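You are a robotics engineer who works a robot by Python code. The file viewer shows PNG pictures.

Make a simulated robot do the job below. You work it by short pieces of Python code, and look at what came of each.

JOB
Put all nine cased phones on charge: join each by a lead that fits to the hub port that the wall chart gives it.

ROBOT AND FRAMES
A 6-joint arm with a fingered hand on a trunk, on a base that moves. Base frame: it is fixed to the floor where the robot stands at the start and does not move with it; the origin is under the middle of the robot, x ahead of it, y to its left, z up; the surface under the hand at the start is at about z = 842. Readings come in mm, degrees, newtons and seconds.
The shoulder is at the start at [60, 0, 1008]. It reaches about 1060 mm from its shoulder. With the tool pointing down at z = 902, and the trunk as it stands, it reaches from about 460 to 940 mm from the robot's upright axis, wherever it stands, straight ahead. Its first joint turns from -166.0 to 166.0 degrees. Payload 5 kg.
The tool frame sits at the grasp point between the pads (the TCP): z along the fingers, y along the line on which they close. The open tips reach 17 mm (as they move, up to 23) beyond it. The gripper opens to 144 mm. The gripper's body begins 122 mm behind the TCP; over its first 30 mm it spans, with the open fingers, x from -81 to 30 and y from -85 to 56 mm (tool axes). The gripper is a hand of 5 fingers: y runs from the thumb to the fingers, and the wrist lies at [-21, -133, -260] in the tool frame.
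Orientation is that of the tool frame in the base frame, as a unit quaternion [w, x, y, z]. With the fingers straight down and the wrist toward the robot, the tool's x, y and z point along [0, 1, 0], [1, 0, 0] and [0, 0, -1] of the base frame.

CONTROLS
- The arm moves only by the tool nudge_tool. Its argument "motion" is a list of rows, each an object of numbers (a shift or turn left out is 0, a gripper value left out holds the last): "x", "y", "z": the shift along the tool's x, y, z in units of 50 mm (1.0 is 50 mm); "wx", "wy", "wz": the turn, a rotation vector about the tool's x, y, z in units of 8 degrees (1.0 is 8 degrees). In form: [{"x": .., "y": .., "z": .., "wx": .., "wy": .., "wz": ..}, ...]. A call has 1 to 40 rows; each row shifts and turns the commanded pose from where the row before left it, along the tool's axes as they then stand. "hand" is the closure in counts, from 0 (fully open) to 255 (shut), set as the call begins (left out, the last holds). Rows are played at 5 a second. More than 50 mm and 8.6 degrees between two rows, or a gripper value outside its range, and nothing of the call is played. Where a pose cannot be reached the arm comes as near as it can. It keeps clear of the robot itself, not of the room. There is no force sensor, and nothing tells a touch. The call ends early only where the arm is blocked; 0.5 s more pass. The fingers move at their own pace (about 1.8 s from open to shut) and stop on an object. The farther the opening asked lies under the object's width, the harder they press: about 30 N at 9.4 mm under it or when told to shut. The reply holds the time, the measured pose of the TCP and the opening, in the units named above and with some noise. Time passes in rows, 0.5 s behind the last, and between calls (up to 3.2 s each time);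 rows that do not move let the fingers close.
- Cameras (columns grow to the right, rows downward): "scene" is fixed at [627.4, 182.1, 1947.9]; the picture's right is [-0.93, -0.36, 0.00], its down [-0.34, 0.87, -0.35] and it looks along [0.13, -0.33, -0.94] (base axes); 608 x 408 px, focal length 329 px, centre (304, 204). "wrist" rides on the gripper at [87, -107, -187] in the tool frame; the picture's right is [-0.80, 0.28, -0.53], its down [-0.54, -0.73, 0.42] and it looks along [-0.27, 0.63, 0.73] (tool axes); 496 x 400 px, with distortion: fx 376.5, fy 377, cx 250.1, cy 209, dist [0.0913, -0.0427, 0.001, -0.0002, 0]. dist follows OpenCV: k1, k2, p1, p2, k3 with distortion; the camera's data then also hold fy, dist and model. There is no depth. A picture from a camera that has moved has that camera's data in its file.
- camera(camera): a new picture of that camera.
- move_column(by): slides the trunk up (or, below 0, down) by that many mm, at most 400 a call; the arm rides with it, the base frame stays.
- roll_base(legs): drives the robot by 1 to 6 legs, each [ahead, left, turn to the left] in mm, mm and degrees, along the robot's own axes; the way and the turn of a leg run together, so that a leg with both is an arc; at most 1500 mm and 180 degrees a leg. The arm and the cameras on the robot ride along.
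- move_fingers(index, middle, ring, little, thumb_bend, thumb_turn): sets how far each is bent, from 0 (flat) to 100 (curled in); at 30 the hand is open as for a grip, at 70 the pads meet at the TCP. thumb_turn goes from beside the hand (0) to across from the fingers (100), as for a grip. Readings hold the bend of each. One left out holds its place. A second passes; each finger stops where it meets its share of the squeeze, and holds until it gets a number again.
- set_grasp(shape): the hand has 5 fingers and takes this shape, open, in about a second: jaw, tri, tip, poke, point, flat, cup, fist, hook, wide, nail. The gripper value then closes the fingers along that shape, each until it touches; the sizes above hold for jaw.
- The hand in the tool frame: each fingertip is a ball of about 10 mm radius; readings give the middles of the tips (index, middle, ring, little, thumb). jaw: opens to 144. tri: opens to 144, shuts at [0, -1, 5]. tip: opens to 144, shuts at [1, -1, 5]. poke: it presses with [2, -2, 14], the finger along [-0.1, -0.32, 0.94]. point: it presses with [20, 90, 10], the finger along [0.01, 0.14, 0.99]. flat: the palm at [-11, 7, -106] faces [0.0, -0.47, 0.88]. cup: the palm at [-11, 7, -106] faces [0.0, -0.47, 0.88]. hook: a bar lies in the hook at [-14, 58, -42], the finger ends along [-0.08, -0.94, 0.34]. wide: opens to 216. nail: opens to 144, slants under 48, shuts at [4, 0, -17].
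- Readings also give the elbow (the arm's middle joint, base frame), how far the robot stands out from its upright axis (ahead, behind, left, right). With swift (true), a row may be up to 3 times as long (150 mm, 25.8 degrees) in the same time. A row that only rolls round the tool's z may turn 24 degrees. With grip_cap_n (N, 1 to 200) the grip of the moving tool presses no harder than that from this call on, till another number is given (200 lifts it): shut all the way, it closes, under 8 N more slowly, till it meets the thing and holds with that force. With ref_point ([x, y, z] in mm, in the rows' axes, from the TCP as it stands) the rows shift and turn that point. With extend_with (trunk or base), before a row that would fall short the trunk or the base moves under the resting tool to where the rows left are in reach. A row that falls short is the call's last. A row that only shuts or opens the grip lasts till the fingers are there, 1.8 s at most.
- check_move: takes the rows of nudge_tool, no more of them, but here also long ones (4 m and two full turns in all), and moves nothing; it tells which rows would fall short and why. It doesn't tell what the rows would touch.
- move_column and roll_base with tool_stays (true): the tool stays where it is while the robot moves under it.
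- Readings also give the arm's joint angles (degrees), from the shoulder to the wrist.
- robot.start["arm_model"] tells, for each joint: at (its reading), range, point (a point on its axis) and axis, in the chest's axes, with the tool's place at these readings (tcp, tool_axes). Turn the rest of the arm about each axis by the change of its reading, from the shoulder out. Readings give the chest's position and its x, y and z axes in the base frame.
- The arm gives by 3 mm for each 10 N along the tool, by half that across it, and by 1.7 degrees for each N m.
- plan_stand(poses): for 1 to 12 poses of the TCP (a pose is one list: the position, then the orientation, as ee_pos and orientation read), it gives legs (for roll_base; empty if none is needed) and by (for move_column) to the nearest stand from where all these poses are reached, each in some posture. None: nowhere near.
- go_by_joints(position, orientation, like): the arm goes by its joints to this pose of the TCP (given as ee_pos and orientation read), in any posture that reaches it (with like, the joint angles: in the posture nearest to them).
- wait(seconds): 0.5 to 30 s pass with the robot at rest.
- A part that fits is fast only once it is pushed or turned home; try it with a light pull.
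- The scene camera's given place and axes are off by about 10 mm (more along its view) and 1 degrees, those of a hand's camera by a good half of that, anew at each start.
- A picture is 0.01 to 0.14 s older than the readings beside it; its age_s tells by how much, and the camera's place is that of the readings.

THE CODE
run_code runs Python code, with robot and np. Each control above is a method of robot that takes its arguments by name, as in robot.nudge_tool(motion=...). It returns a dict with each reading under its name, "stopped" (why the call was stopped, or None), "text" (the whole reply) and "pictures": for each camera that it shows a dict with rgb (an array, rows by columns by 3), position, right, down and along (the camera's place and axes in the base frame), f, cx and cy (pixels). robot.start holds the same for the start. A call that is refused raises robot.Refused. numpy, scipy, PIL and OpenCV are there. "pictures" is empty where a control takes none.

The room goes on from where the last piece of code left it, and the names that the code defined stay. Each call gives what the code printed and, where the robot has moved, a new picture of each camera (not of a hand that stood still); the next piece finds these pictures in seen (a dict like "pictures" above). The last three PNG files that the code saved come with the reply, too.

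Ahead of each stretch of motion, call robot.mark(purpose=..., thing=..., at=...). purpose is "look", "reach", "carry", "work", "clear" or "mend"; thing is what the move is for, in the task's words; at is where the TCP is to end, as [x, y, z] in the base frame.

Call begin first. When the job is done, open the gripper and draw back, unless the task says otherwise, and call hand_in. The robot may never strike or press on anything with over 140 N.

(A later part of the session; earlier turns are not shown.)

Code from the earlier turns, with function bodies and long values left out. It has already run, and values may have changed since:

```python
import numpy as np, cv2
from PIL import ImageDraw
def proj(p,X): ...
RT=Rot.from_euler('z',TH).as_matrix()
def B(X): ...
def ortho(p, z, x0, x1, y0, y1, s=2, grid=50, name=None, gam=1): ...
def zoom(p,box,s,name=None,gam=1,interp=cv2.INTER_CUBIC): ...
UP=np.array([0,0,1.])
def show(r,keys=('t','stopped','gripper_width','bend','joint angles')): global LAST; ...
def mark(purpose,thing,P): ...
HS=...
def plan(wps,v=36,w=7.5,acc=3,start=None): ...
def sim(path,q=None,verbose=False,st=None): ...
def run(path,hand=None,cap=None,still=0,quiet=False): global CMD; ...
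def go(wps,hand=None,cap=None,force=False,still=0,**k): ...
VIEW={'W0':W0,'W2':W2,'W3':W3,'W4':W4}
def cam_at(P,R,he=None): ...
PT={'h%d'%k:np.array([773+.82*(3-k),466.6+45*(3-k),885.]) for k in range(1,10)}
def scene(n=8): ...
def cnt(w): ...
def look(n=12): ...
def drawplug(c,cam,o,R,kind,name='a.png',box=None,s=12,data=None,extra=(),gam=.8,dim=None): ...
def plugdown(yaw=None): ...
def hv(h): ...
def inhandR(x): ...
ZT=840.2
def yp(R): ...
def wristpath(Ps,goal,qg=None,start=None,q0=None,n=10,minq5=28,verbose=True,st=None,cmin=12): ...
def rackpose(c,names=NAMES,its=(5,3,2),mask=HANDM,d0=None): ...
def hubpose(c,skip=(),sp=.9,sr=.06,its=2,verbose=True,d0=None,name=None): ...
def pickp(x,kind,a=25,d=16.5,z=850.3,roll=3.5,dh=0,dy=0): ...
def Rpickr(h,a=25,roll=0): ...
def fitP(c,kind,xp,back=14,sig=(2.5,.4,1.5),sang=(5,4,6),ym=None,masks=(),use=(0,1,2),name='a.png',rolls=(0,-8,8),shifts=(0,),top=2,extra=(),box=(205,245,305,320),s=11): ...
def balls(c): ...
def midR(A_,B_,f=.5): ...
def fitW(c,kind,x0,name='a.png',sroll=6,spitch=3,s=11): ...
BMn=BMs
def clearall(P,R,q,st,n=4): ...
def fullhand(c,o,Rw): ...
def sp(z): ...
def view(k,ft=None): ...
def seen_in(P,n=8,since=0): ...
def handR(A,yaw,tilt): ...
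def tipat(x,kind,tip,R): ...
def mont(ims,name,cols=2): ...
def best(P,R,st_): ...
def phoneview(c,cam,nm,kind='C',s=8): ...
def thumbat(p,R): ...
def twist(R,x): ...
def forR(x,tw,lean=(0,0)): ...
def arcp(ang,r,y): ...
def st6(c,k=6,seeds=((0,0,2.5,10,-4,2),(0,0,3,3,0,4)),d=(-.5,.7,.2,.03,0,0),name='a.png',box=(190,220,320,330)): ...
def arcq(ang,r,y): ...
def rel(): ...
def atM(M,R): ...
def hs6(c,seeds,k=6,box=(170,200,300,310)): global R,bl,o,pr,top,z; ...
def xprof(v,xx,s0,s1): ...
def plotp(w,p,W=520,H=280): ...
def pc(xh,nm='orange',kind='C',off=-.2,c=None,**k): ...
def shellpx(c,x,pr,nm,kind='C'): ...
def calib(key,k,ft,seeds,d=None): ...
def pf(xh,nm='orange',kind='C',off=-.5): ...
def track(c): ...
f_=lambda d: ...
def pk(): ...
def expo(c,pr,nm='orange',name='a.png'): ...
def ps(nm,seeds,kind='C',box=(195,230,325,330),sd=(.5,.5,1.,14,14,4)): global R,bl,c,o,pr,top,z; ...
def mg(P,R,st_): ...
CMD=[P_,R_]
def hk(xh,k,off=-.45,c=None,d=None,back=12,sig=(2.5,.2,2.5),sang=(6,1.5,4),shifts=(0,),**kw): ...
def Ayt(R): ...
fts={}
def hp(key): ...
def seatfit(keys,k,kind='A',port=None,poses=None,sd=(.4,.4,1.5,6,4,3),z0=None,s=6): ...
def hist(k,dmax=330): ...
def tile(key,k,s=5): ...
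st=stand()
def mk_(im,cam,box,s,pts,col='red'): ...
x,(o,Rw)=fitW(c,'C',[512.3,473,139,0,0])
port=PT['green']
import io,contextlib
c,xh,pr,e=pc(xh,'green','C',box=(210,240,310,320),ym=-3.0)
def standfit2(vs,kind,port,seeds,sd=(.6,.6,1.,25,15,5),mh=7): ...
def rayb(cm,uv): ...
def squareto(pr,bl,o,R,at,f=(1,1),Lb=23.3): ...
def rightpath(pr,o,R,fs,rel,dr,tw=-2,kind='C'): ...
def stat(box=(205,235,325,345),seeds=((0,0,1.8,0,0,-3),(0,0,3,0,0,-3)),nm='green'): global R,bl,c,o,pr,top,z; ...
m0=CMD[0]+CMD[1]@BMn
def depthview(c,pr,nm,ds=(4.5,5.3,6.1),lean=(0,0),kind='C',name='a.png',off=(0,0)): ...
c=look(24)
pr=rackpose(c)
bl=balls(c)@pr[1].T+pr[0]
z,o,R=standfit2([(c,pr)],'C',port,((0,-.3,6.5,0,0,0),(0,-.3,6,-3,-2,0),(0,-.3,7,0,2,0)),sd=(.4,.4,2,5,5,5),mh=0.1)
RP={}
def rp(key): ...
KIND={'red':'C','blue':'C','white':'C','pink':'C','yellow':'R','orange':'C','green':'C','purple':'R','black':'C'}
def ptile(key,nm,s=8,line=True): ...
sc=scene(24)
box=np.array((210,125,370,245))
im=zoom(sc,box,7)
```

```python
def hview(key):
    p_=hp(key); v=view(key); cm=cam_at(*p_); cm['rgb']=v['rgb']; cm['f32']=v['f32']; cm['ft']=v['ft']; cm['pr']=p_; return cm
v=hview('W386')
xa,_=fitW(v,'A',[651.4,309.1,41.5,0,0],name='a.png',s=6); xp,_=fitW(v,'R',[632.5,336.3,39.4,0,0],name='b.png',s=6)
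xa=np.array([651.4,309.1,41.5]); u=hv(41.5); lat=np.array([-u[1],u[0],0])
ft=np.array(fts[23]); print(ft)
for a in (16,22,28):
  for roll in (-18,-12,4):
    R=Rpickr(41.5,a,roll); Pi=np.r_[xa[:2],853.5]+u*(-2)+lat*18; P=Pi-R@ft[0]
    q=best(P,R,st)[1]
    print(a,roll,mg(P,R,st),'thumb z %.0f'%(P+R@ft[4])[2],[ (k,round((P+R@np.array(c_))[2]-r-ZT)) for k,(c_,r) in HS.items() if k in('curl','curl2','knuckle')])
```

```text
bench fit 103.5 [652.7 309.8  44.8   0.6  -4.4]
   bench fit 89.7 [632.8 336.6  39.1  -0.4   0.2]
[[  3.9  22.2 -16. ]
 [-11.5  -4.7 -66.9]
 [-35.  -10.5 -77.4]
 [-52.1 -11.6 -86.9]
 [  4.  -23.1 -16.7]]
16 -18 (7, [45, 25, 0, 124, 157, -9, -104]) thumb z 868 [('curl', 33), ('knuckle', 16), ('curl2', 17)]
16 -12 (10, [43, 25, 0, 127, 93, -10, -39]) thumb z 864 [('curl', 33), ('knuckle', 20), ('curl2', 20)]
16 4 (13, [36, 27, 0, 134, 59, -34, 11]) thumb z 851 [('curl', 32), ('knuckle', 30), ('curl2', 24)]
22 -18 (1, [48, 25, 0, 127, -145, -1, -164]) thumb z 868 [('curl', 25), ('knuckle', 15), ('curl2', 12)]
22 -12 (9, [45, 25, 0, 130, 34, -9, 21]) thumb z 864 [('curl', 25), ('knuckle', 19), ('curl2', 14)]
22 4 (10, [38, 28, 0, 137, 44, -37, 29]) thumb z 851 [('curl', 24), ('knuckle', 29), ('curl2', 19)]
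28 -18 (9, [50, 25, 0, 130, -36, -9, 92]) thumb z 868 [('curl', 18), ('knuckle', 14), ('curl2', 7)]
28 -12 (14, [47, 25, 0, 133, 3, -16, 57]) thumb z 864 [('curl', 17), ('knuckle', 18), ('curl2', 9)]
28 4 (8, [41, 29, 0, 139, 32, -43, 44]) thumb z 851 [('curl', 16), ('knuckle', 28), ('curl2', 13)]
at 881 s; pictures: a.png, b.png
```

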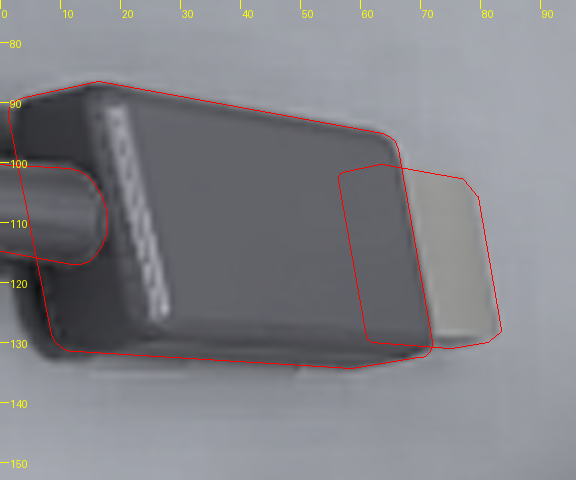

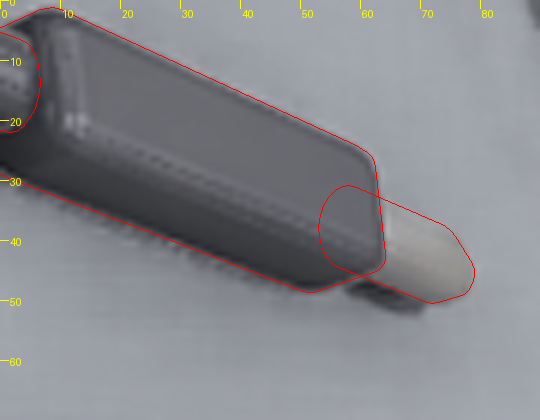

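```python
xa=np.array([652,309.5,43]); u=hv(42); lat=np.array([-u[1],u[0],0])
for h in (43,52):
  for a in (18,24):
    for roll in (6,12):
        R=Rpickr(h,a,roll); o_=[]
        for L in (18,52):
            Pt=np.r_[xa[:2],853.5]+u*(1 if L==18 else -4)+lat*L; P=thumbat(Pt,R); o_.append(mg(P,R,st))
        print(h,a,roll,o_,'index',(P+R@np.array([-.8,47.9,5])).round(0))
for a in (22,25,28): print(a,mg(*pickp(xa,'A',a=a,d=17.5,z=850,roll=4),st))
print(fts[72])
```

```text
43 18 6 [(18, [44, 27, 0, 129, 48, -29, 11]), (13, [40, 24, 0, 134, 50, -32, 13])] index [678. 276. 863.]
43 18 12 [(16, [41, 27, 0, 131, 49, -39, 16]), (11, [38, 25, 0, 136, 52, -42, 18])] index [677. 277. 873.]
43 24 6 [(16, [46, 27, 0, 131, 31, -32, 30]), (11, [43, 25, 0, 136, 34, -36, 31])] index [678. 276. 863.]
43 24 12 [(13, [44, 28, 0, 134, 36, -43, 31]), (9, [41, 26, 0, 138, 39, -46, 33])] index [677. 277. 873.]
52 18 6 [(19, [47, 27, 0, 128, 26, -26, 21]), (14, [44, 25, 0, 133, 30, -29, 21])] index [688. 287. 863.]
52 18 12 [(16, [45, 27, 0, 131, 30, -37, 23]), (11, [42, 25, 0, 136, 34, -40, 24])] index [687. 288. 873.]
52 24 6 [(17, [50, 28, 0, 130, 10, -31, 40]), (12, [48, 26, 0, 135, 14, -34, 39])] index [688. 287. 863.]
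52 24 12 [(14, [49, 29, 0, 133, 17, -41, 38]), (9, [46, 26, 0, 138, 21, -44, 38])] index [687. 288. 873.]
22 (13, [45, 29, 0, 134, 32, -34, 31])
25 (13, [47, 30, 0, 134, 26, -37, 39])
28 (12, [48, 31, 0, 135, 21, -40, 46])
[[-0.8, 47.9, 5.0], [-13.5, -4.5, -67.2], [-35.1, -9.9, -78.6], [-50.3, -11.5, -88.6], [-1.1, -45.5, 4.2]]
at 881 s; pictures: none, as the robot has not moved
```

```python
Rs=Rpickr(48,22,8); Pt=np.r_[xa[:2],853.5]+u*1.5+lat*18; Ps=thumbat(Pt,Rs); Ph=Ps+UP*26
st0=(CMD[0]+[-22,0,14],CMD[1])
W=wristpath([(830,365,1100),(745,340,1075),(690,310,985),(668,298,915)],(Ph,Rs),start=st0,minq5=25)
path=plan([st0]+W,v=36); ok,q=sim(path); print(ok,len(path))
for p,r in path[::2]: print((p+r@BMn).round(0),yp(r).round(0), 'cam',(p+r@np.array([92,-114,-185])).round(0),'curl',(p+r@np.array([-58,15,-68])).round(0))
```

```text
wristpath turn 132 (direct 130) clear 72 (15, 0) [[-17, 59, 16], [-51, 74, 29], [-85, 95, 27], [-108, 106, 16], [-125, 111, 10]]
  sim: rows 21 err 0.0 jump 12 margin 14 q5 29..71 clear 48 ('knuckle', 'back') q [ 47.  23.   0. 132.  27. -29.  26.]
True 21
[ 896.  372. 1066.] [-3. 57.  3.] cam [ 725.  264. 1154.] curl [ 921.  383. 1143.]
[ 867.  371. 1090.] [-10.  58.   9.] cam [ 684.  274. 1168.] curl [ 892.  371. 1168.]
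[ 843.  368. 1106.] [-21.  60.  18.] cam [ 645.  295. 1170.] curl [ 868.  351. 1182.]
[ 813.  364. 1112.] [-35.  65.  25.] cam [ 605.  321. 1173.] curl [ 835.  330. 1183.]
[ 776.  355. 1105.] [-50.  73.  29.] cam [ 566.  347. 1173.] curl [ 792.  308. 1170.]
[ 738.  342. 1091.] [-67.  84.  30.] cam [ 534.  369. 1171.] curl [ 746.  285. 1148.]
[ 706.  327. 1054.] [-83.  94.  27.] cam [ 519.  382. 1157.] curl [ 707.  262. 1103.]
[ 683.  312. 1002.] [-98. 102.  21.] cam [ 520.  388. 1130.] curl [ 675.  242. 1043.]
[666. 302. 950.] [-111.  107.   15.] cam [ 534.  393. 1102.] curl [647. 230. 985.]
[664. 295. 915.] [-125.  111.   10.] cam [ 561.  396. 1082.] curl [630. 226. 944.]
[669. 293. 907.] [-132.  112.    8.] cam [ 580.  399. 1078.] curl [628. 227. 933.]
at 881 s; pictures: none, as the robot has not moved
```

```python
mark('clear','phone plug in the green phone',st0[0]); run([tuple(CMD)],hand=cnt(15),cap=13)
mark('reach','round plug of the purple phone\'s lead, to nudge it off the hub plug',Ph); run(path[:7],quiet=True); run(path[7:],hand=cnt(72))
c=look(16)
xa,_=fitW(c,'A',[652,309.5,43,0,0],name='a.png',s=7); xp,_=fitW(c,'R',[632.7,336.4,39.4,0,0],name='b.png',s=7)
```

```text
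TCP [ 917.6  375.1 1048.7] t=882.3 stopped=None gripper_width=15.2 bend=[73.0, 94.0, 95.0, 96.0, 51.0, 100.0] joint angles=[49.7, 51.3, 0.0, 53.2, -107.9, -71.6, 70.7]
   meas-cmd [-0.   1.4  0.8] [0.12 0.01 0.06]
TCP [ 824.3  365.3 1099.2] t=884.3 gripper_width=14.7
   meas-cmd [-1.4  1.2 -0.7] [ 0.18  0.12 -0.05]
TCP [674.4 293.1 890.1] t=888.2 stopped=None gripper_width=71.9 bend=[50.0, 93.0, 95.0, 96.0, 51.0, 100.0] joint angles=[46.8, 23.2, 0.0, 131.6, 27.5, -29.1, 25.2]
   meas-cmd [ 0.2  1.  -0.3] [-0.21  0.05  0.07]
W427 pose-cmd [-0.2  0.5 -0.1] [-0.14  0.09  0.04] fk-cmd [ 0.9 -1.2  0.2]
   bench fit 6.7 [650.8 308.7  42.4   0.2   0.1]
   bench fit 12.5 [633.  336.7  36.2  -1.   -0.1]
at 888 s; pictures: scene, wrist, a.png, b.png
```

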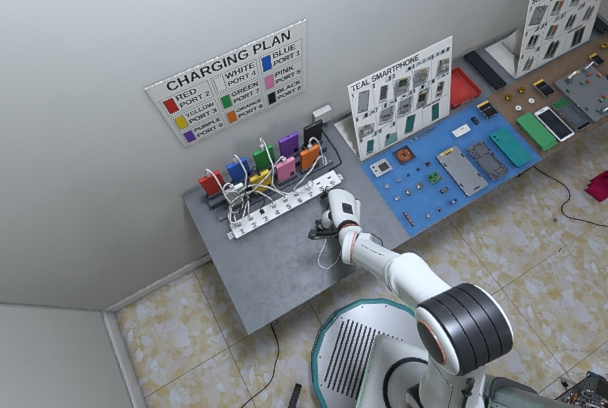

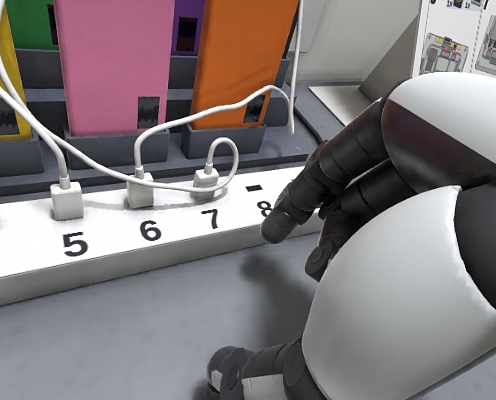

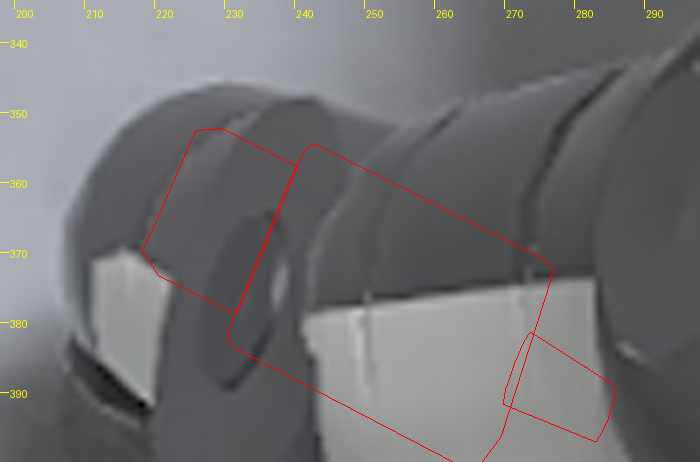

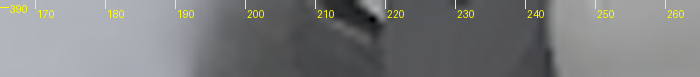

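```python
p_=hubpose(c,skip=tuple('p%d'%j for j in range(1,8))); print(LAST['fingertips'][4], (p_[0]-CMD[0]).round(1))
xa=np.array([652,309.5,43.])
Ps2=Ps-(p_[0]-CMD[0])*[1,1,0]
mark('work','round plug of the purple phone\'s lead, nudged aside',Ps2+lat*34)
go([(Ps2+UP*8,Rs),(Ps2-UP*.5,Rs)],v=10)
go([(Ps2+lat*35-u*6-UP*.5,Rs)],v=10)
P,R=pickp(xa,'A',a=27,d=17.5,z=850.3,roll=4); Ph=P+UP*24
mark('reach','hub plug of the purple phone\'s lead',Ph)
go([(Ps2+lat*30-u*8+UP*9,Rs),(Ph,R)],v=12,hand=cnt(24))
c=look(16)
xa,_=fitW(c,'A',[652,309.5,43,0,0],name='a.png',s=9)
sc=scene(16); ortho(sc,ZT+3,530,760,200,450,s=4,name='b.png')
```

```text
hub pose [ 0.67 -0.31  0.15  0.   -0.    0.01] +- [0.23 0.12 0.28] [('d5', np.float64(0.96), [0.0, -0.0]), ('d6', np.float64(0.96), [-0.1, 0.1]), ('d7', np.float64(0.96), [-0.0, -0.1]), ('p8', np.float64(0.99), [0.2, 0.1])]
[1.3, -47.1, 4.9] [0.5 0.2 0.1]
  sim: rows 5 err 0.0 jump 1 margin 15 q5 29..33 clear 41 ('knuckle', 'hub') q [ 47.  27.   0. 131.  26. -33.  29.]
TCP [672.5 292.2 863.6] t=889.6 stopped=None gripper_width=71.9 bend=[50.0, 93.0, 95.0, 96.0, 50.0, 100.0] joint angles=[46.8, 27.2, 0.0, 131.1, 26.0, -32.7, 29.0]
   meas-cmd [-1.2  0.3 -0.3] [0.11 0.2  0.15]
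  sim: rows 6 err 0.0 jump 1 margin 11 q5 33..36 clear 42 ('knuckle', 'hub') q [ 44.  25.   0. 136.  30. -36.  30.]
TCP [645.5 314.4 865.6] t=891.1 stopped=None gripper_width=71.9 bend=[50.0, 93.0, 95.0, 96.0, 50.0, 100.0] joint angles=[43.8, 24.6, 0.0, 136.3, 30.1, -36.2, 29.5]
   meas-cmd [-0.4  0.4  1.7] [-0.04  0.21  0.12]
  sim: rows 5 err 0.0 jump 7 margin 11 q5 34..36 clear 34 ('curl2', 'table') q [ 47.  26.   0. 136.  23. -35.  41.]
TCP [643.2 300.4 858.3] t=892.6 stopped=None gripper_width=27.2 bend=[72.0, 93.0, 95.0, 96.0, 48.0, 100.0] joint angles=[47.6, 26.0, 0.0, 136.2, 22.3, -35.7, 41.1]
   meas-cmd [-0.2  0.8  0.6] [-0.1   0.02  0.45]
W428 pose-cmd [0.3 1.1 0.9] [-0.14 -0.04  0.4 ] fk-cmd [ 0.4 -0.3  0.6]
   bench fit 63.6 [653.2 309.6  44.8   0.8  -3. ]
at 893 s; pictures: scene, wrist, a.png, b.png
```

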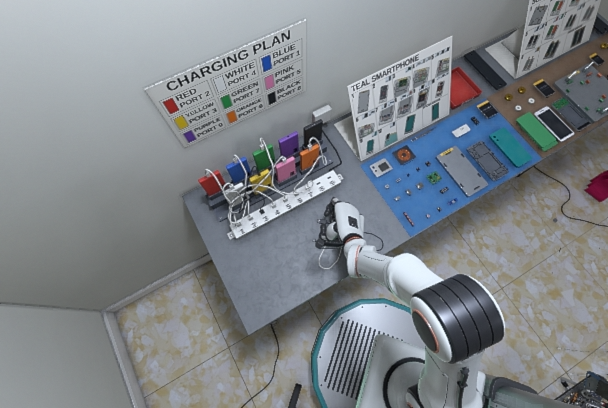

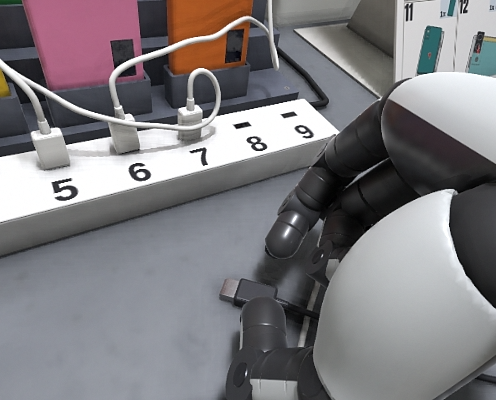

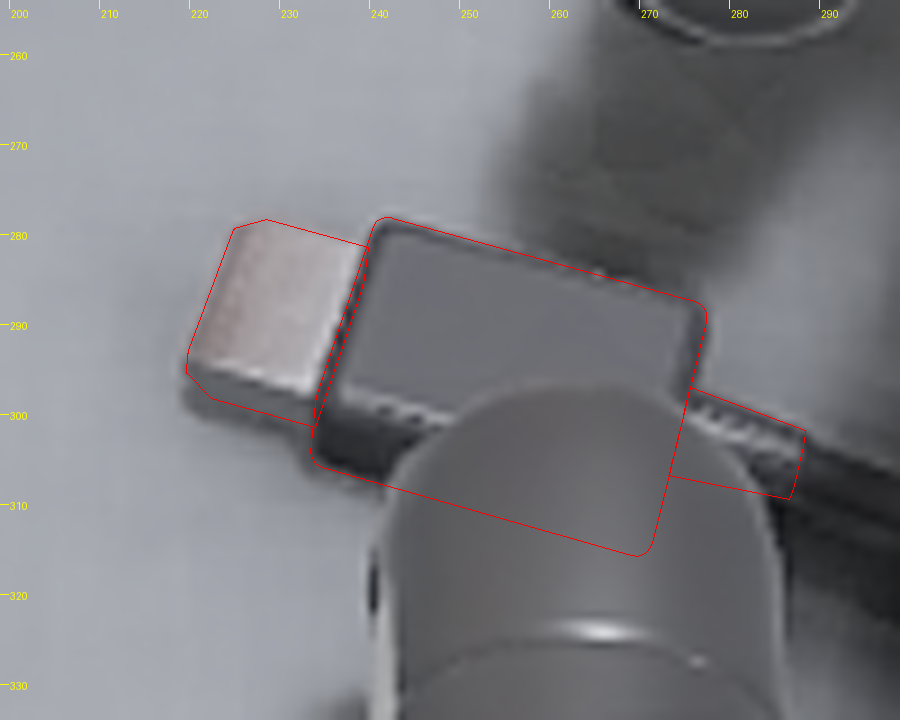

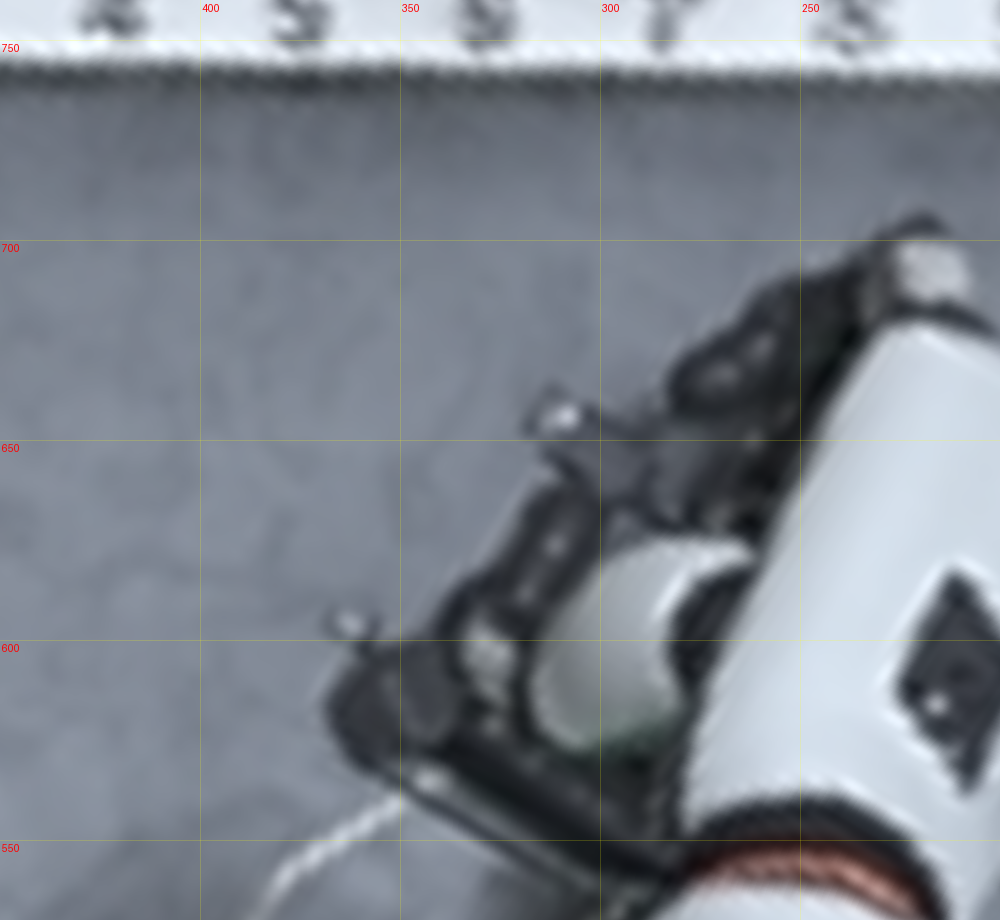

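```python
P,R=pickp(xa,'A',a=27,d=17.5,z=850.3,roll=4); P=P-[.3,.8,0]
mark('reach','hub plug of the purple phone\'s lead',P)
go([(P+UP*8,R),(P,R)],v=9,w=3,still=1)
def benchstat(kind,x0,s=9):
    global c,x,o,Rw,bl,xh
    c=look(12); x,(o,Rw)=fitW(c,kind,x0,s=s)
    bl=balls(c)@c['pr'][1].T+c['pr'][0]; print('balls in plug frame',[(Rw.T@(b-o)).round(1).tolist() for b in bl],bl[:,2].round(1)); xh=fullhand(c,o,Rw); print('xh',xh.round(1))
benchstat('A',xa)
```

```text
sim: rows 5 err 0.0 jump 2 margin 11 q5 36..39 clear 10 ('curl2', 'table') q [ 49.  30.   0. 135.  19. -39.  44.]
TCP [644.6 298.7 835.2] t=894.2 stopped=None gripper_width=24.8 bend=[72.0, 93.0, 95.0, 96.0, 49.0, 100.0] joint angles=[48.6, 30.0, 0.0, 134.7, 18.5, -38.2, 44.1]
   meas-cmd [-0.   0.1  1.5] [-0.11  0.2   0.09]
W429 pose-cmd [ 0.8 -0.3  2.7] [-0.08  0.18  0.12] fk-cmd [ 1.7 -0.   3.2]
   bench fit 73.5 [652.6 308.7  43.5   0.7  -4.1]
balls in plug frame [[-16.3, 23.1, -8.9], [-17.9, -20.2, -6.7]] [854.1 852.6]
xh [14.7 -1.7 -1.6 31.   1.2  4.7]
at 894 s; pictures: scene, wrist, a.png
```

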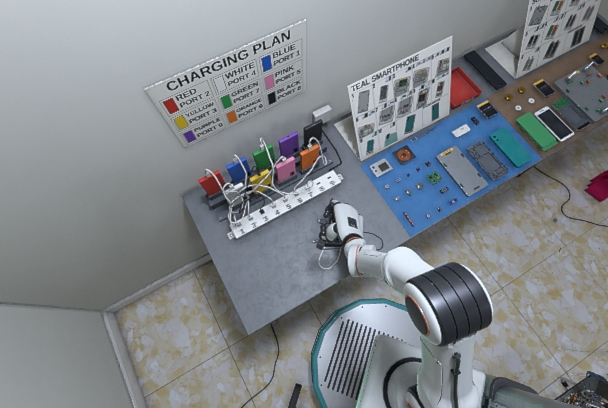

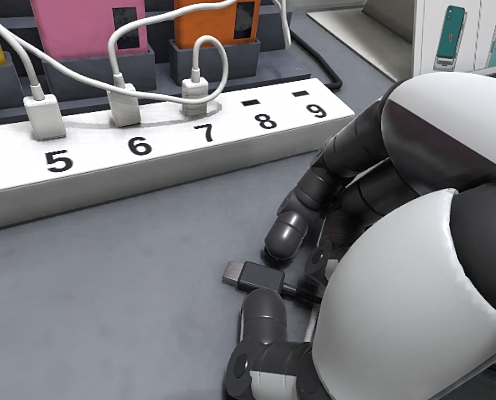

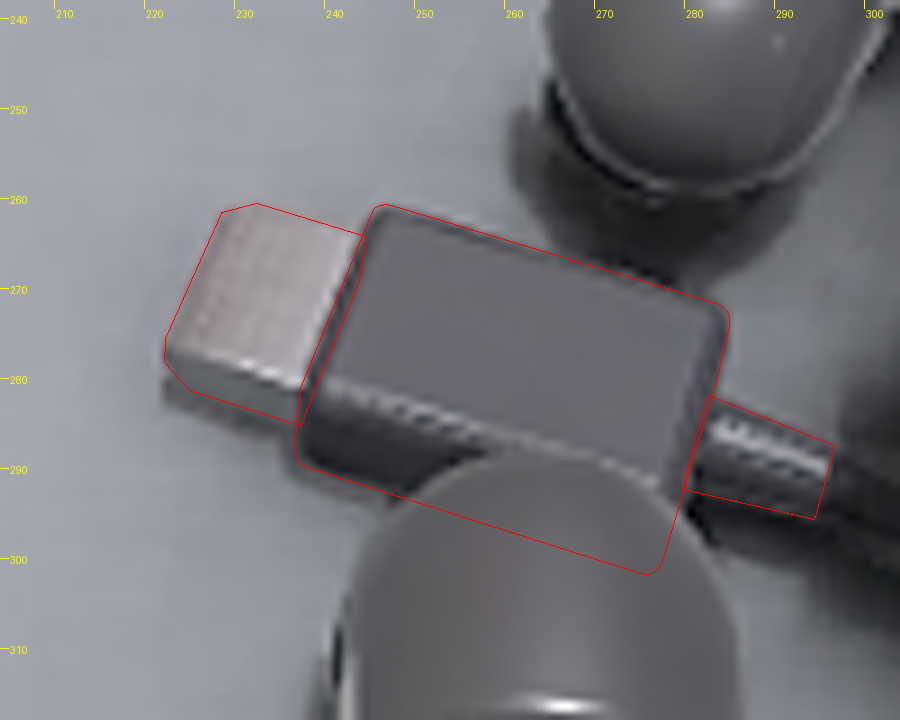

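```python
P2=CMD[0]+lat*1.1-u*.4-UP*.3; R2=CMD[1]
mark('carry','hub plug of the purple phone\'s lead',PT['h9']+UP*30)
run([(P2,R2)]*2,hand=255,cap=13,still=2)
run([(P2+UP*z_,R2) for z_ in (5,12,20,28)])
c=look(16); bl=balls(c); print(bl.round(1))
xh=fitP(c,'A',xh+[0,0,-1,-2,0,0],ym=bl[:,1].mean()-.45,rolls=(0,-8,8))
```

```text
TCP [643.8 299.9 835.9] t=895.5 stopped=None gripper_width=12.4 bend=[74.0, 96.0, 97.0, 98.0, 50.0, 100.0] joint angles=[48.5, 30.1, 0.0, 134.9, 18.8, -38.5, 44.1]
   meas-cmd [0.2 0.7 2.5] [-0.11  0.2   0.09]
TCP [643.4 300.4 860.9] t=896.7 stopped=None gripper_width=10.7 bend=[74.0, 100.0, 100.0, 100.0, 52.0, 100.0] joint angles=[48.5, 25.3, 0.0, 136.1, 18.7, -34.4, 41.8]
   meas-cmd [-0.2  1.2 -0.5] [-0.19  0.12  0.06]
W430 pose-cmd [-0.5  1.1 -0.1] [-0.16  0.12  0.07] fk-cmd [ 0.5 -0.1  0.8]
[[  4.7  14.3 -15.3]
 [  3.9 -16.9 -17.9]]
   fit 66.2 [15.1 -2.2 -1.6 29.6 -1.8 -0.4] tip [23.1 -2.5  3. ]
   fit 66.0 [15.1 -2.3 -1.7 29.  -2.2  0.5] tip [23.2 -2.6  2.7]
at 897 s; pictures: scene, wrist, a.png
```

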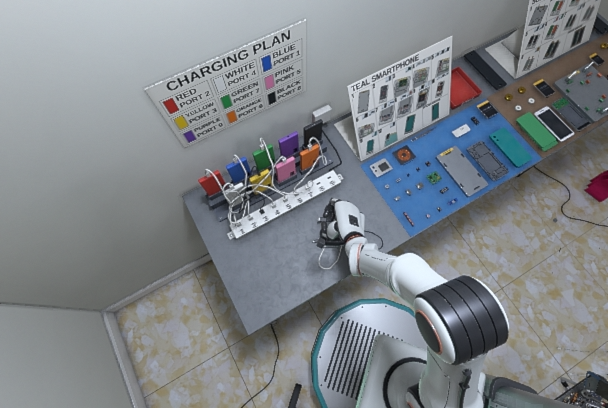

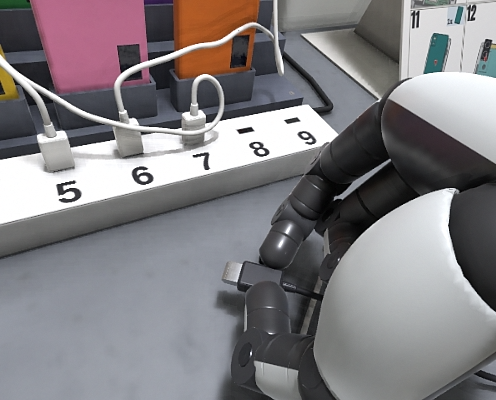

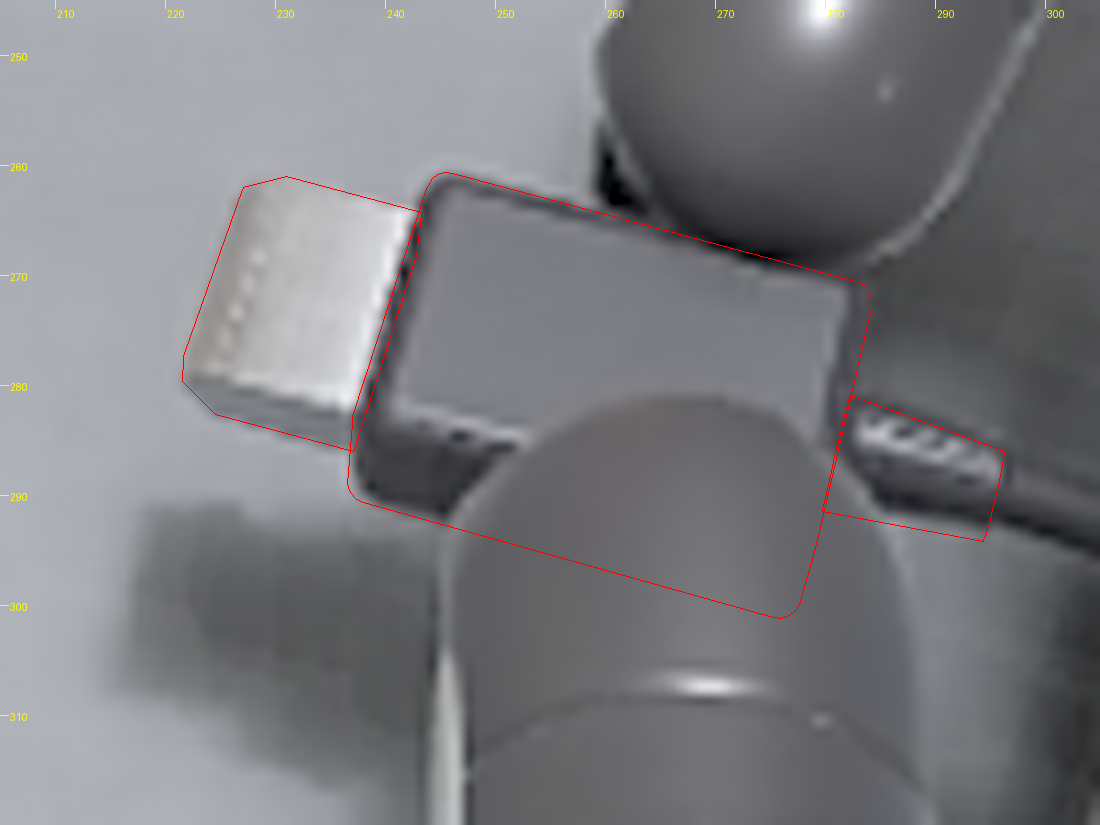

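```python
xh9=xh.copy(); xh9[5]=5; xg=xh9.copy(); xg[3]-=4
Rg=forR(xg,0); Pg=tipat(xg,'A',PT['h9']+UP*16,Rg); print(Pg.round(0),mg(Pg,Rg,st),clearall(Pg-UP*25,Rg,best(Pg,Rg,st)[1],st))
for P_ in ((570,285,1245),(590,340,1325),(630,500,1330)):
    print(P_,[(A,yw,mg(np.array(P_,float),handR(A,yw,3),st)) for A,yw in ((30,4),(50,0),(65,-10),(30,30))])
Rtop=handR(32,6,3)
W1=wristpath([(625,292,940),(590,282,1090),(570,282,1235),(590,345,1322)],(np.array([635,500,1330.]),Rtop),minq5=25,n=12)
path1=plan(W1,v=34); ok,q=sim(path1); print(ok,len(path1))
for p,r in path1[::2]: print(p.round(0),yp(r).round(0),'cord dir',(-r@inhandR(xh)[:,0]).round(2),'cam',(p+r@np.array([92,-114,-185])).round(0))
```

```text
hand A 25.6 yaw 5.0 tilt 1.8
[776. 201. 909.] (53, [73, 50, 0, 94, -70, -81, -11]) [(12, ('cam', 'table'), [578.0, 73.0, 877.0]), (15, ('knuckle', 'hub'), [730.0, 252.0, 900.0]), (43, ('thumb', 'hub'), [699.0, 139.0, 921.0]), (44, ('knuckle', 'table'), [730.0, 252.0, 900.0])]
(570, 285, 1245) [(30, 4, (23, [80, -12, 0, 124, -81, -94, 31])), (50, 0, (36, [74, -9, 0, 111, -96, -94, 59])), (65, -10, (43, [69, -5, 0, 104, -105, -93, 82])), (30, 30, (38, [80, 6, 0, 105, -74, -126, 38]))]
(590, 340, 1325) [(30, 4, (30, [71, -17, 0, 117, -84, -88, 43])), (50, 0, (45, [65, -11, 0, 102, -98, -93, 73])), (65, -10, (54, [61, -6, 0, 93, -106, -96, 97])), (30, 30, (40, [73, 1, 0, 99, -71, -124, 50]))]
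(630, 500, 1330) [(30, 4, (29, [42, -19, 0, 118, -96, -56, 44])), (50, 0, (46, [40, -10, 0, 101, -113, -69, 81])), (65, -10, (43, [38, -4, 0, 91, -121, -77, 108])), (30, 30, (44, [52, -3, 0, 103, -81, -97, 44]))]
  wristpath turn 213 (direct 146) clear 79 (0, -50) [[-107, 102, 15], [-49, 60, 15], [-17, 30, -9], [-10, 13, -29], [-7, 11, -28], [1, 23, -9]]
  sim: rows 34 err 0.0 jump 7 margin 3 q5 35..61 clear 41 ('curl2', 'table') q [ 43. -17.   0. 115. -97. -61.  47.]
True 34
[643. 299. 863.] [-133.  116.    5.] cord dir [-0.66 -0.75  0.06] cam [ 548.  390. 1059.]
[641. 298. 872.] [-123.  111.   10.] cord dir [-0.53 -0.83  0.16] cam [ 528.  395. 1055.]
[638. 297. 884.] [-109.  103.   14.] cord dir [-0.35 -0.89  0.29] cam [ 503.  395. 1051.]
[635. 295. 899.] [-95.  94.  17.] cord dir [-0.18 -0.89  0.42] cam [ 477.  389. 1047.]
[630. 294. 917.] [-81.  84.  19.] cord dir [-0.03 -0.83  0.56] cam [ 451.  377. 1046.]
[625. 292. 938.] [-67.  73.  18.] cord dir [ 0.09 -0.72  0.69] cam [ 427.  360. 1046.]
[619. 290. 963.] [-53.  63.  16.] cord dir [ 0.18 -0.57  0.81] cam [ 406.  336. 1051.]
[611. 287. 994.] [-41.  53.  11.] cord dir [ 0.2  -0.38  0.9 ] cam [ 387.  311. 1063.]
[ 602.  284. 1033.] [-31.  44.   5.] cord dir [ 0.18 -0.17  0.97] cam [ 372.  282. 1084.]
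[ 593.  282. 1074.] [-22.  35.  -3.] cord dir [0.12 0.04 0.99] cam [ 362.  255. 1110.]
[ 584.  282. 1122.] [-15.  26. -13.] cord dir [0.02 0.25 0.97] cam [ 356.  230. 1149.]
[ 575.  282. 1181.] [-11.  18. -23.] cord dir [-0.09  0.44  0.89] cam [ 351.  209. 1202.]
[ 571.  284. 1247.] [-10.  12. -30.] cord dir [-0.18  0.54  0.82] cam [ 352.  199. 1265.]
[ 580.  314. 1305.] [ -7.  11. -29.] cord dir [-0.23  0.52  0.82] cam [ 365.  216. 1316.]
[ 598.  373. 1325.] [ -2.  17. -18.] cord dir [-0.18  0.34  0.92] cam [ 389.  264. 1333.]
[ 617.  436. 1329.] [ 2. 25. -7.] cord dir [-0.08  0.15  0.99] cam [ 414.  316. 1338.]
[ 632.  489. 1330.] [ 5. 31.  1.] cord dir [0.02 0.01 1.  ] cam [ 436.  359. 1343.]
at 897 s; pictures: none, as the robot has not moved
```

```python
Pv=[(625,292,940),(595,282,1090),(578,285,1235),(595,350,1320),(635,500,1325)]
for Rtop,fr in ((handR(45,0,3),(.12,.4,.68,.88,1)),(handR(45,0,3),(.2,.55,.85,.95,1)),(handR(45,0,3),(.05,.25,.55,.8,1))):
    W1=[(np.array(p,float),midR(CMD[1],Rtop,f)) for p,f in zip(Pv,fr)]
    path1=plan(W1,v=34); ok,q=sim(path1); print(ok,len(path1))
```

```text
sim: rows 24 err 0.0 jump 13 margin 3 q5 30..78 clear 50 ('curl2', 'table') q [  40.  -13.    0.  106. -111.  -63.   73.]
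True 24
  sim: rows 26 err 0.0 jump 10 margin 3 q5 35..84 clear 46 ('curl2', 'table') q [  40.  -13.    0.  106. -111.  -63.   73.]
True 26
  sim: rows 24 err 0.0 jump 21 margin 3 q5 18..71 clear 49 ('curl2', 'table') q [  40.  -13.    0.  106. -111.  -63.   73.]
True 24
at 897 s; pictures: none, as the robot has not moved
```

```python
Pv=[(635,292,940),(618,280,1090),(595,282,1235),(600,345,1320),(635,500,1325)]
W1=[(np.array(p,float),midR(CMD[1],Rtop,f)) for p,f in zip(Pv,(.2,.55,.85,.95,1))]
path1=plan(W1,v=32); ok,q=sim(path1); assert ok
for i,(p,r) in enumerate(path1): print(i,p.round(0),end='; ')
k=[i for i,(p,r) in enumerate(path1) if p[1]>335][0]
mark('carry','hub plug of the purple phone\'s lead',Pg)
run(path1)
sc=scene(16); ortho(sc,ZT+3,430,800,100,620,s=2,name='a.png')
```

```text
sim: rows 27 err 0.0 jump 10 margin 5 q5 35..84 clear 46 ('curl2', 'table') q [  40.  -13.    0.  106. -111.  -63.   73.]
0 [643. 299. 868.]; 1 [641. 297. 881.]; 2 [639. 295. 902.]; 3 [637. 294. 922.]; 4 [635. 292. 944.]; 5 [632. 290. 965.]; 6 [630. 287. 987.]; 7 [ 628.  285. 1009.]; 8 [ 625.  283. 1031.]; 9 [ 622.  281. 1054.]; 10 [ 620.  280. 1077.]; 11 [ 616.  280. 1101.]; 12 [ 612.  280. 1126.]; 13 [ 606.  280. 1151.]; 14 [ 601.  281. 1177.]; 15 [ 597.  281. 1202.]; 16 [ 595.  282. 1228.]; 17 [ 595.  287. 1257.]; 18 [ 596.  302. 1284.]; 19 [ 598.  322. 1307.]; 20 [ 600.  349. 1320.]; 21 [ 605.  380. 1322.]; 22 [ 612.  410. 1324.]; 23 [ 619.  440. 1324.]; 24 [ 627.  470. 1325.]; 25 [ 632.  490. 1325.]; 26 [ 635.  500. 1325.]; TCP [ 633.7  499.3 1327. ] t=903.2 stopped=None gripper_width=7.7 bend=[74.0, 100.0, 100.0, 100.0, 52.0, 100.0] joint angles=[40.5, -12.9, 0.0, 106.3, -110.6, -63.4, 72.2]
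   meas-cmd [-1.3 -0.7  2. ] [ 0.29 -0.06  0.23]
at 906 s; pictures: scene, wrist, a.png
```

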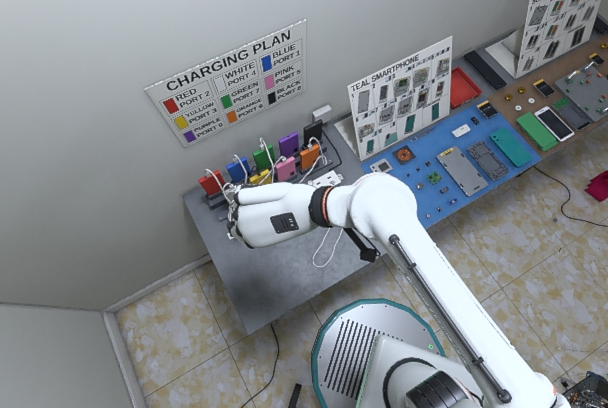

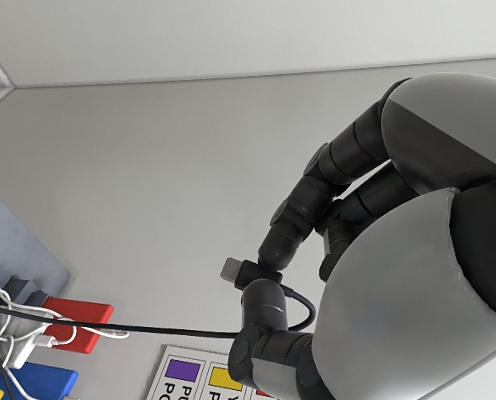

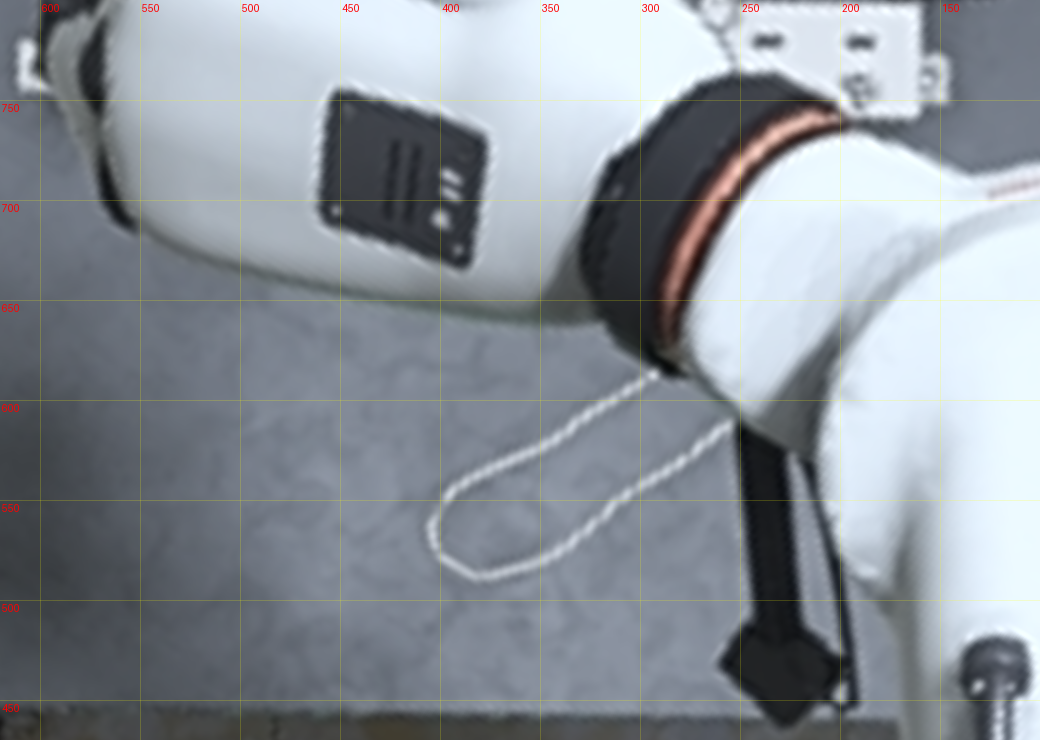

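```python
c=look(16); bl=balls(c); print(bl.round(1))
xh=fitP(c,'A',xh+[0,0,-1,-6,0,0],ym=bl[:,1].mean()-.45,rolls=(0,-8,8),sang=(10,2,6))
```

```text
W431 pose-cmd [-1.5 -0.4  1.4] [ 0.3  -0.07  0.2 ] fk-cmd [-0.3 -1.   0.1]
[[  4.5  13.5 -14.5]
 [  5.1 -16.2 -17. ]]
   fit 78.7 [16.6 -2.1 -2.6 17.7 -1.4 -4.5] tip [25.4 -2.3  0.2]
   fit 78.7 [16.6 -2.1 -2.7 17.6 -1.5 -4.6] tip [25.4 -2.3  0.1]
at 906 s; pictures: a.png
```

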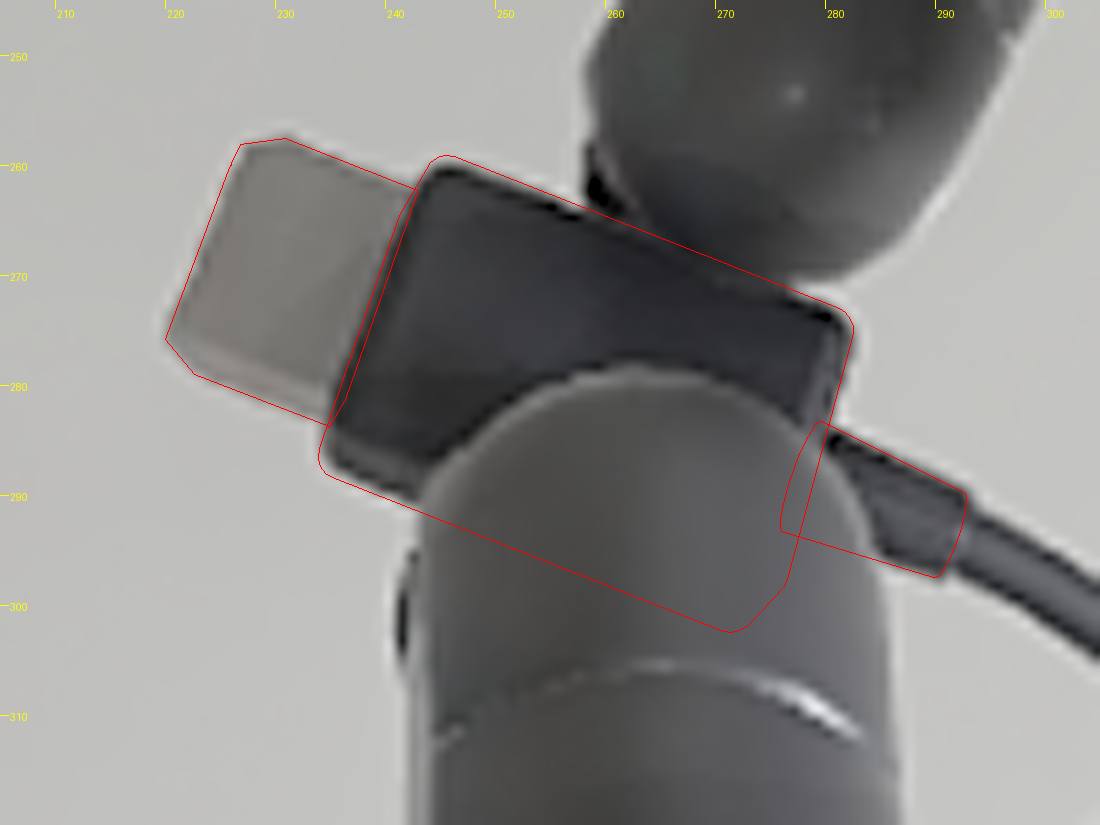

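```python
xh[5]=5; port=PT['h9']
Rg=handR(25,4,1.2); Pg=tipat(xh,'A',port+UP*14,Rg); print((Rg@inhandR(xh)[:,0]*57.3).round(1),twist(Rg,xh))
print(clearall(Pg-UP*18,Rg,best(Pg,Rg,st)[1],st))
Pv=[(636,505,1262),(652,450,1140),(692,345,1025),(745,240,948)]
W2=[(np.array(p,float),midR(CMD[1],Rg,f)) for p,f in zip(Pv,(.15,.45,.7,.9))]+[(Pg,Rg)]
path2=plan(W2,v=28); ok,q=sim(path2); assert ok
ortho(sc,ZT+3,450,800,-100,200,s=3,name='a.png')
print(min((p+r@np.array([92,-114,-185]))[2] for p,r in path2))
```

```text
[ -7.3  -0.6 -56.8] -0.7784371429579375
[(17, ('cam', 'table'), [578.0, 76.0, 882.0]), (19, ('knuckle', 'hub'), [733.0, 253.0, 905.0]), (46, ('thumb', 'hub'), [700.0, 141.0, 927.0]), (49, ('knuckle', 'table'), [733.0, 253.0, 905.0])]
  sim: rows 23 err 0.0 jump 8 margin 17 q5 52..79 clear 35 ('cam', 'table') q [ 73.  50.   0.  95. -68. -79. -13.]
900.105755732943
at 906 s; pictures: a.png
```

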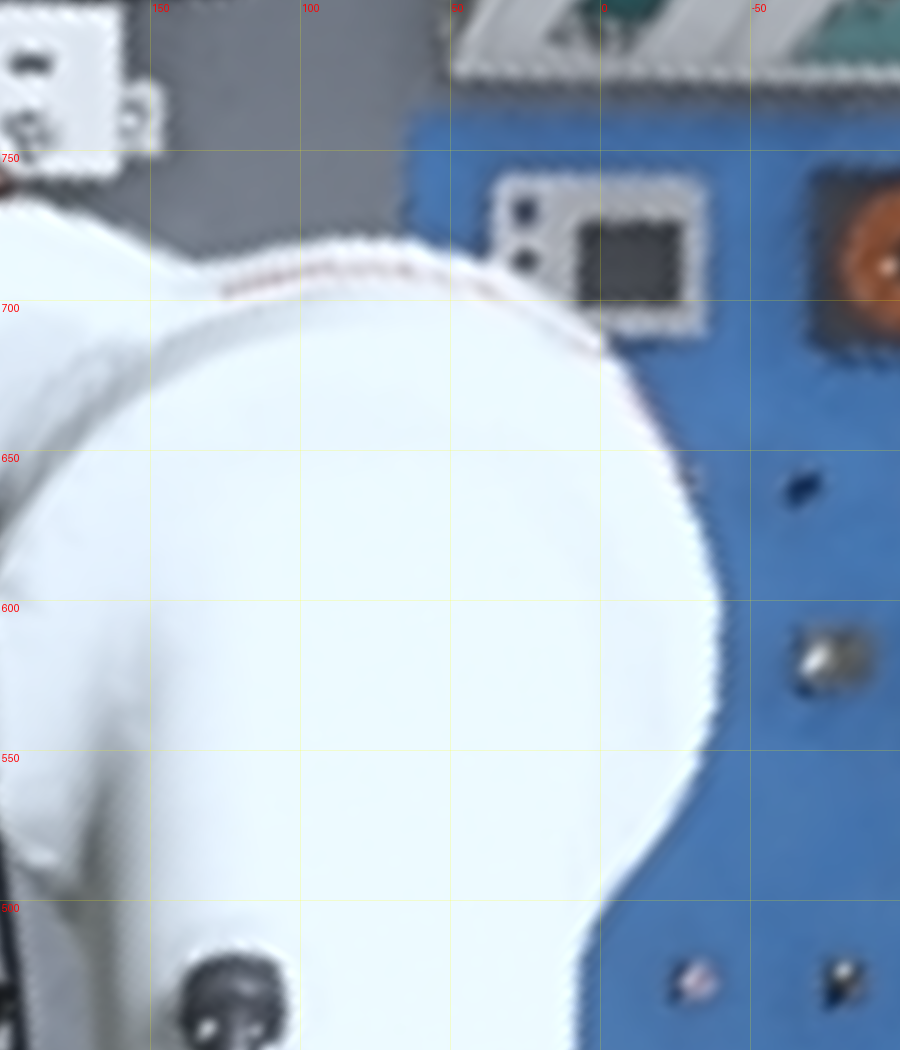

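```python
print([k for k in VIEW if not k.startswith('W')])
print(seen_in((578,60,842),n=6))
```

```text
[]
[(238, 'W377', [153, 213]), (252, 'W376', [156, 246]), (252, 'W378', [154, 236]), (487, 'W0', [145, 264])]
at 906 s; pictures: none, as the robot has not moved
```

```python
ortho(view('W377'),ZT+2,470,720,-60,180,s=3.5,name='a.png')
```

```text
at 906 s; pictures: a.png
```

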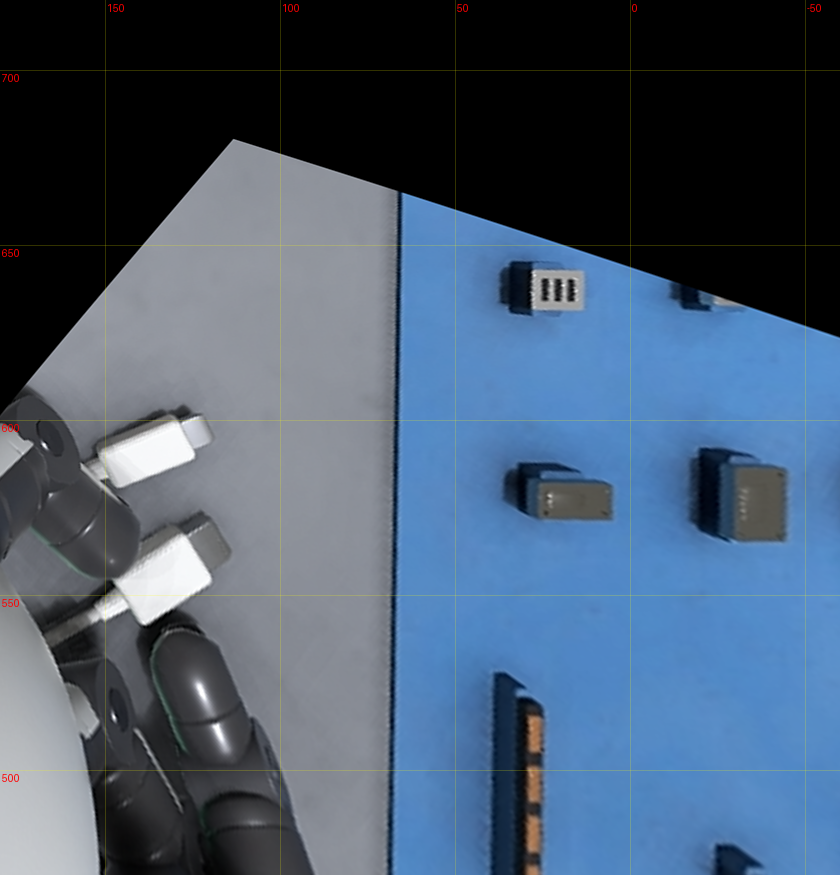

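```python
run(path2,still=1)
FULL=[1,2,4,5,3,6,7]
c,xh,pr,e=hk(xh,9,sang=(8,1.5,1.5))
sc=scene(16); ortho(sc,ZT+3,430,800,100,620,s=2,name='c.png')
```

```text
TCP [776.9 201.7 908. ] t=911.2 stopped=None gripper_width=7.1 bend=[74.0, 100.0, 100.0, 100.0, 52.0, 100.0] joint angles=[72.8, 49.4, 0.0, 95.5, -68.4, -79.2, -13.5]
   meas-cmd [-1.8  0.9  0.3] [-0.06  0.11  0.12]
W432 pose-cmd [-1.4  0.8 -0.4] [-0.11  0.1   0.15] fk-cmd [-0.1  0.5  0.6]
  hub pose [ 0.23 -0.   -0.05  0.05 -0.01 -0.03] +- [0.38 0.38 0.1 ] [('d3', np.float64(0.66), [0.2, -0.8]), ('d6', np.float64(0.88), [0.0, -0.0]), ('d7', np.float64(0.87), [-0.0, -0.0]), ('d8', np.float64(0.88), [-0.1, 0.2]), ('p8', np.float64(0.89), [0.2, -0.7]), ('d9', np.float64(0.91), [0.1, 0.1])]
   fit 63.9 [14.8 -1.5  0.4 23.5 -1.9  5.1] tip [23.2 -1.8  4. ]
tip-port [ 3.19  1.43 13.86] lean [-1.5 -0.8] twist -1.0 pose-cmd [-1.1  0.8 -0.5]
   ym -1.1 boxdist [9.8, 11.6] edge 0.04
at 911 s; pictures: scene, wrist, b.png, c.png
```

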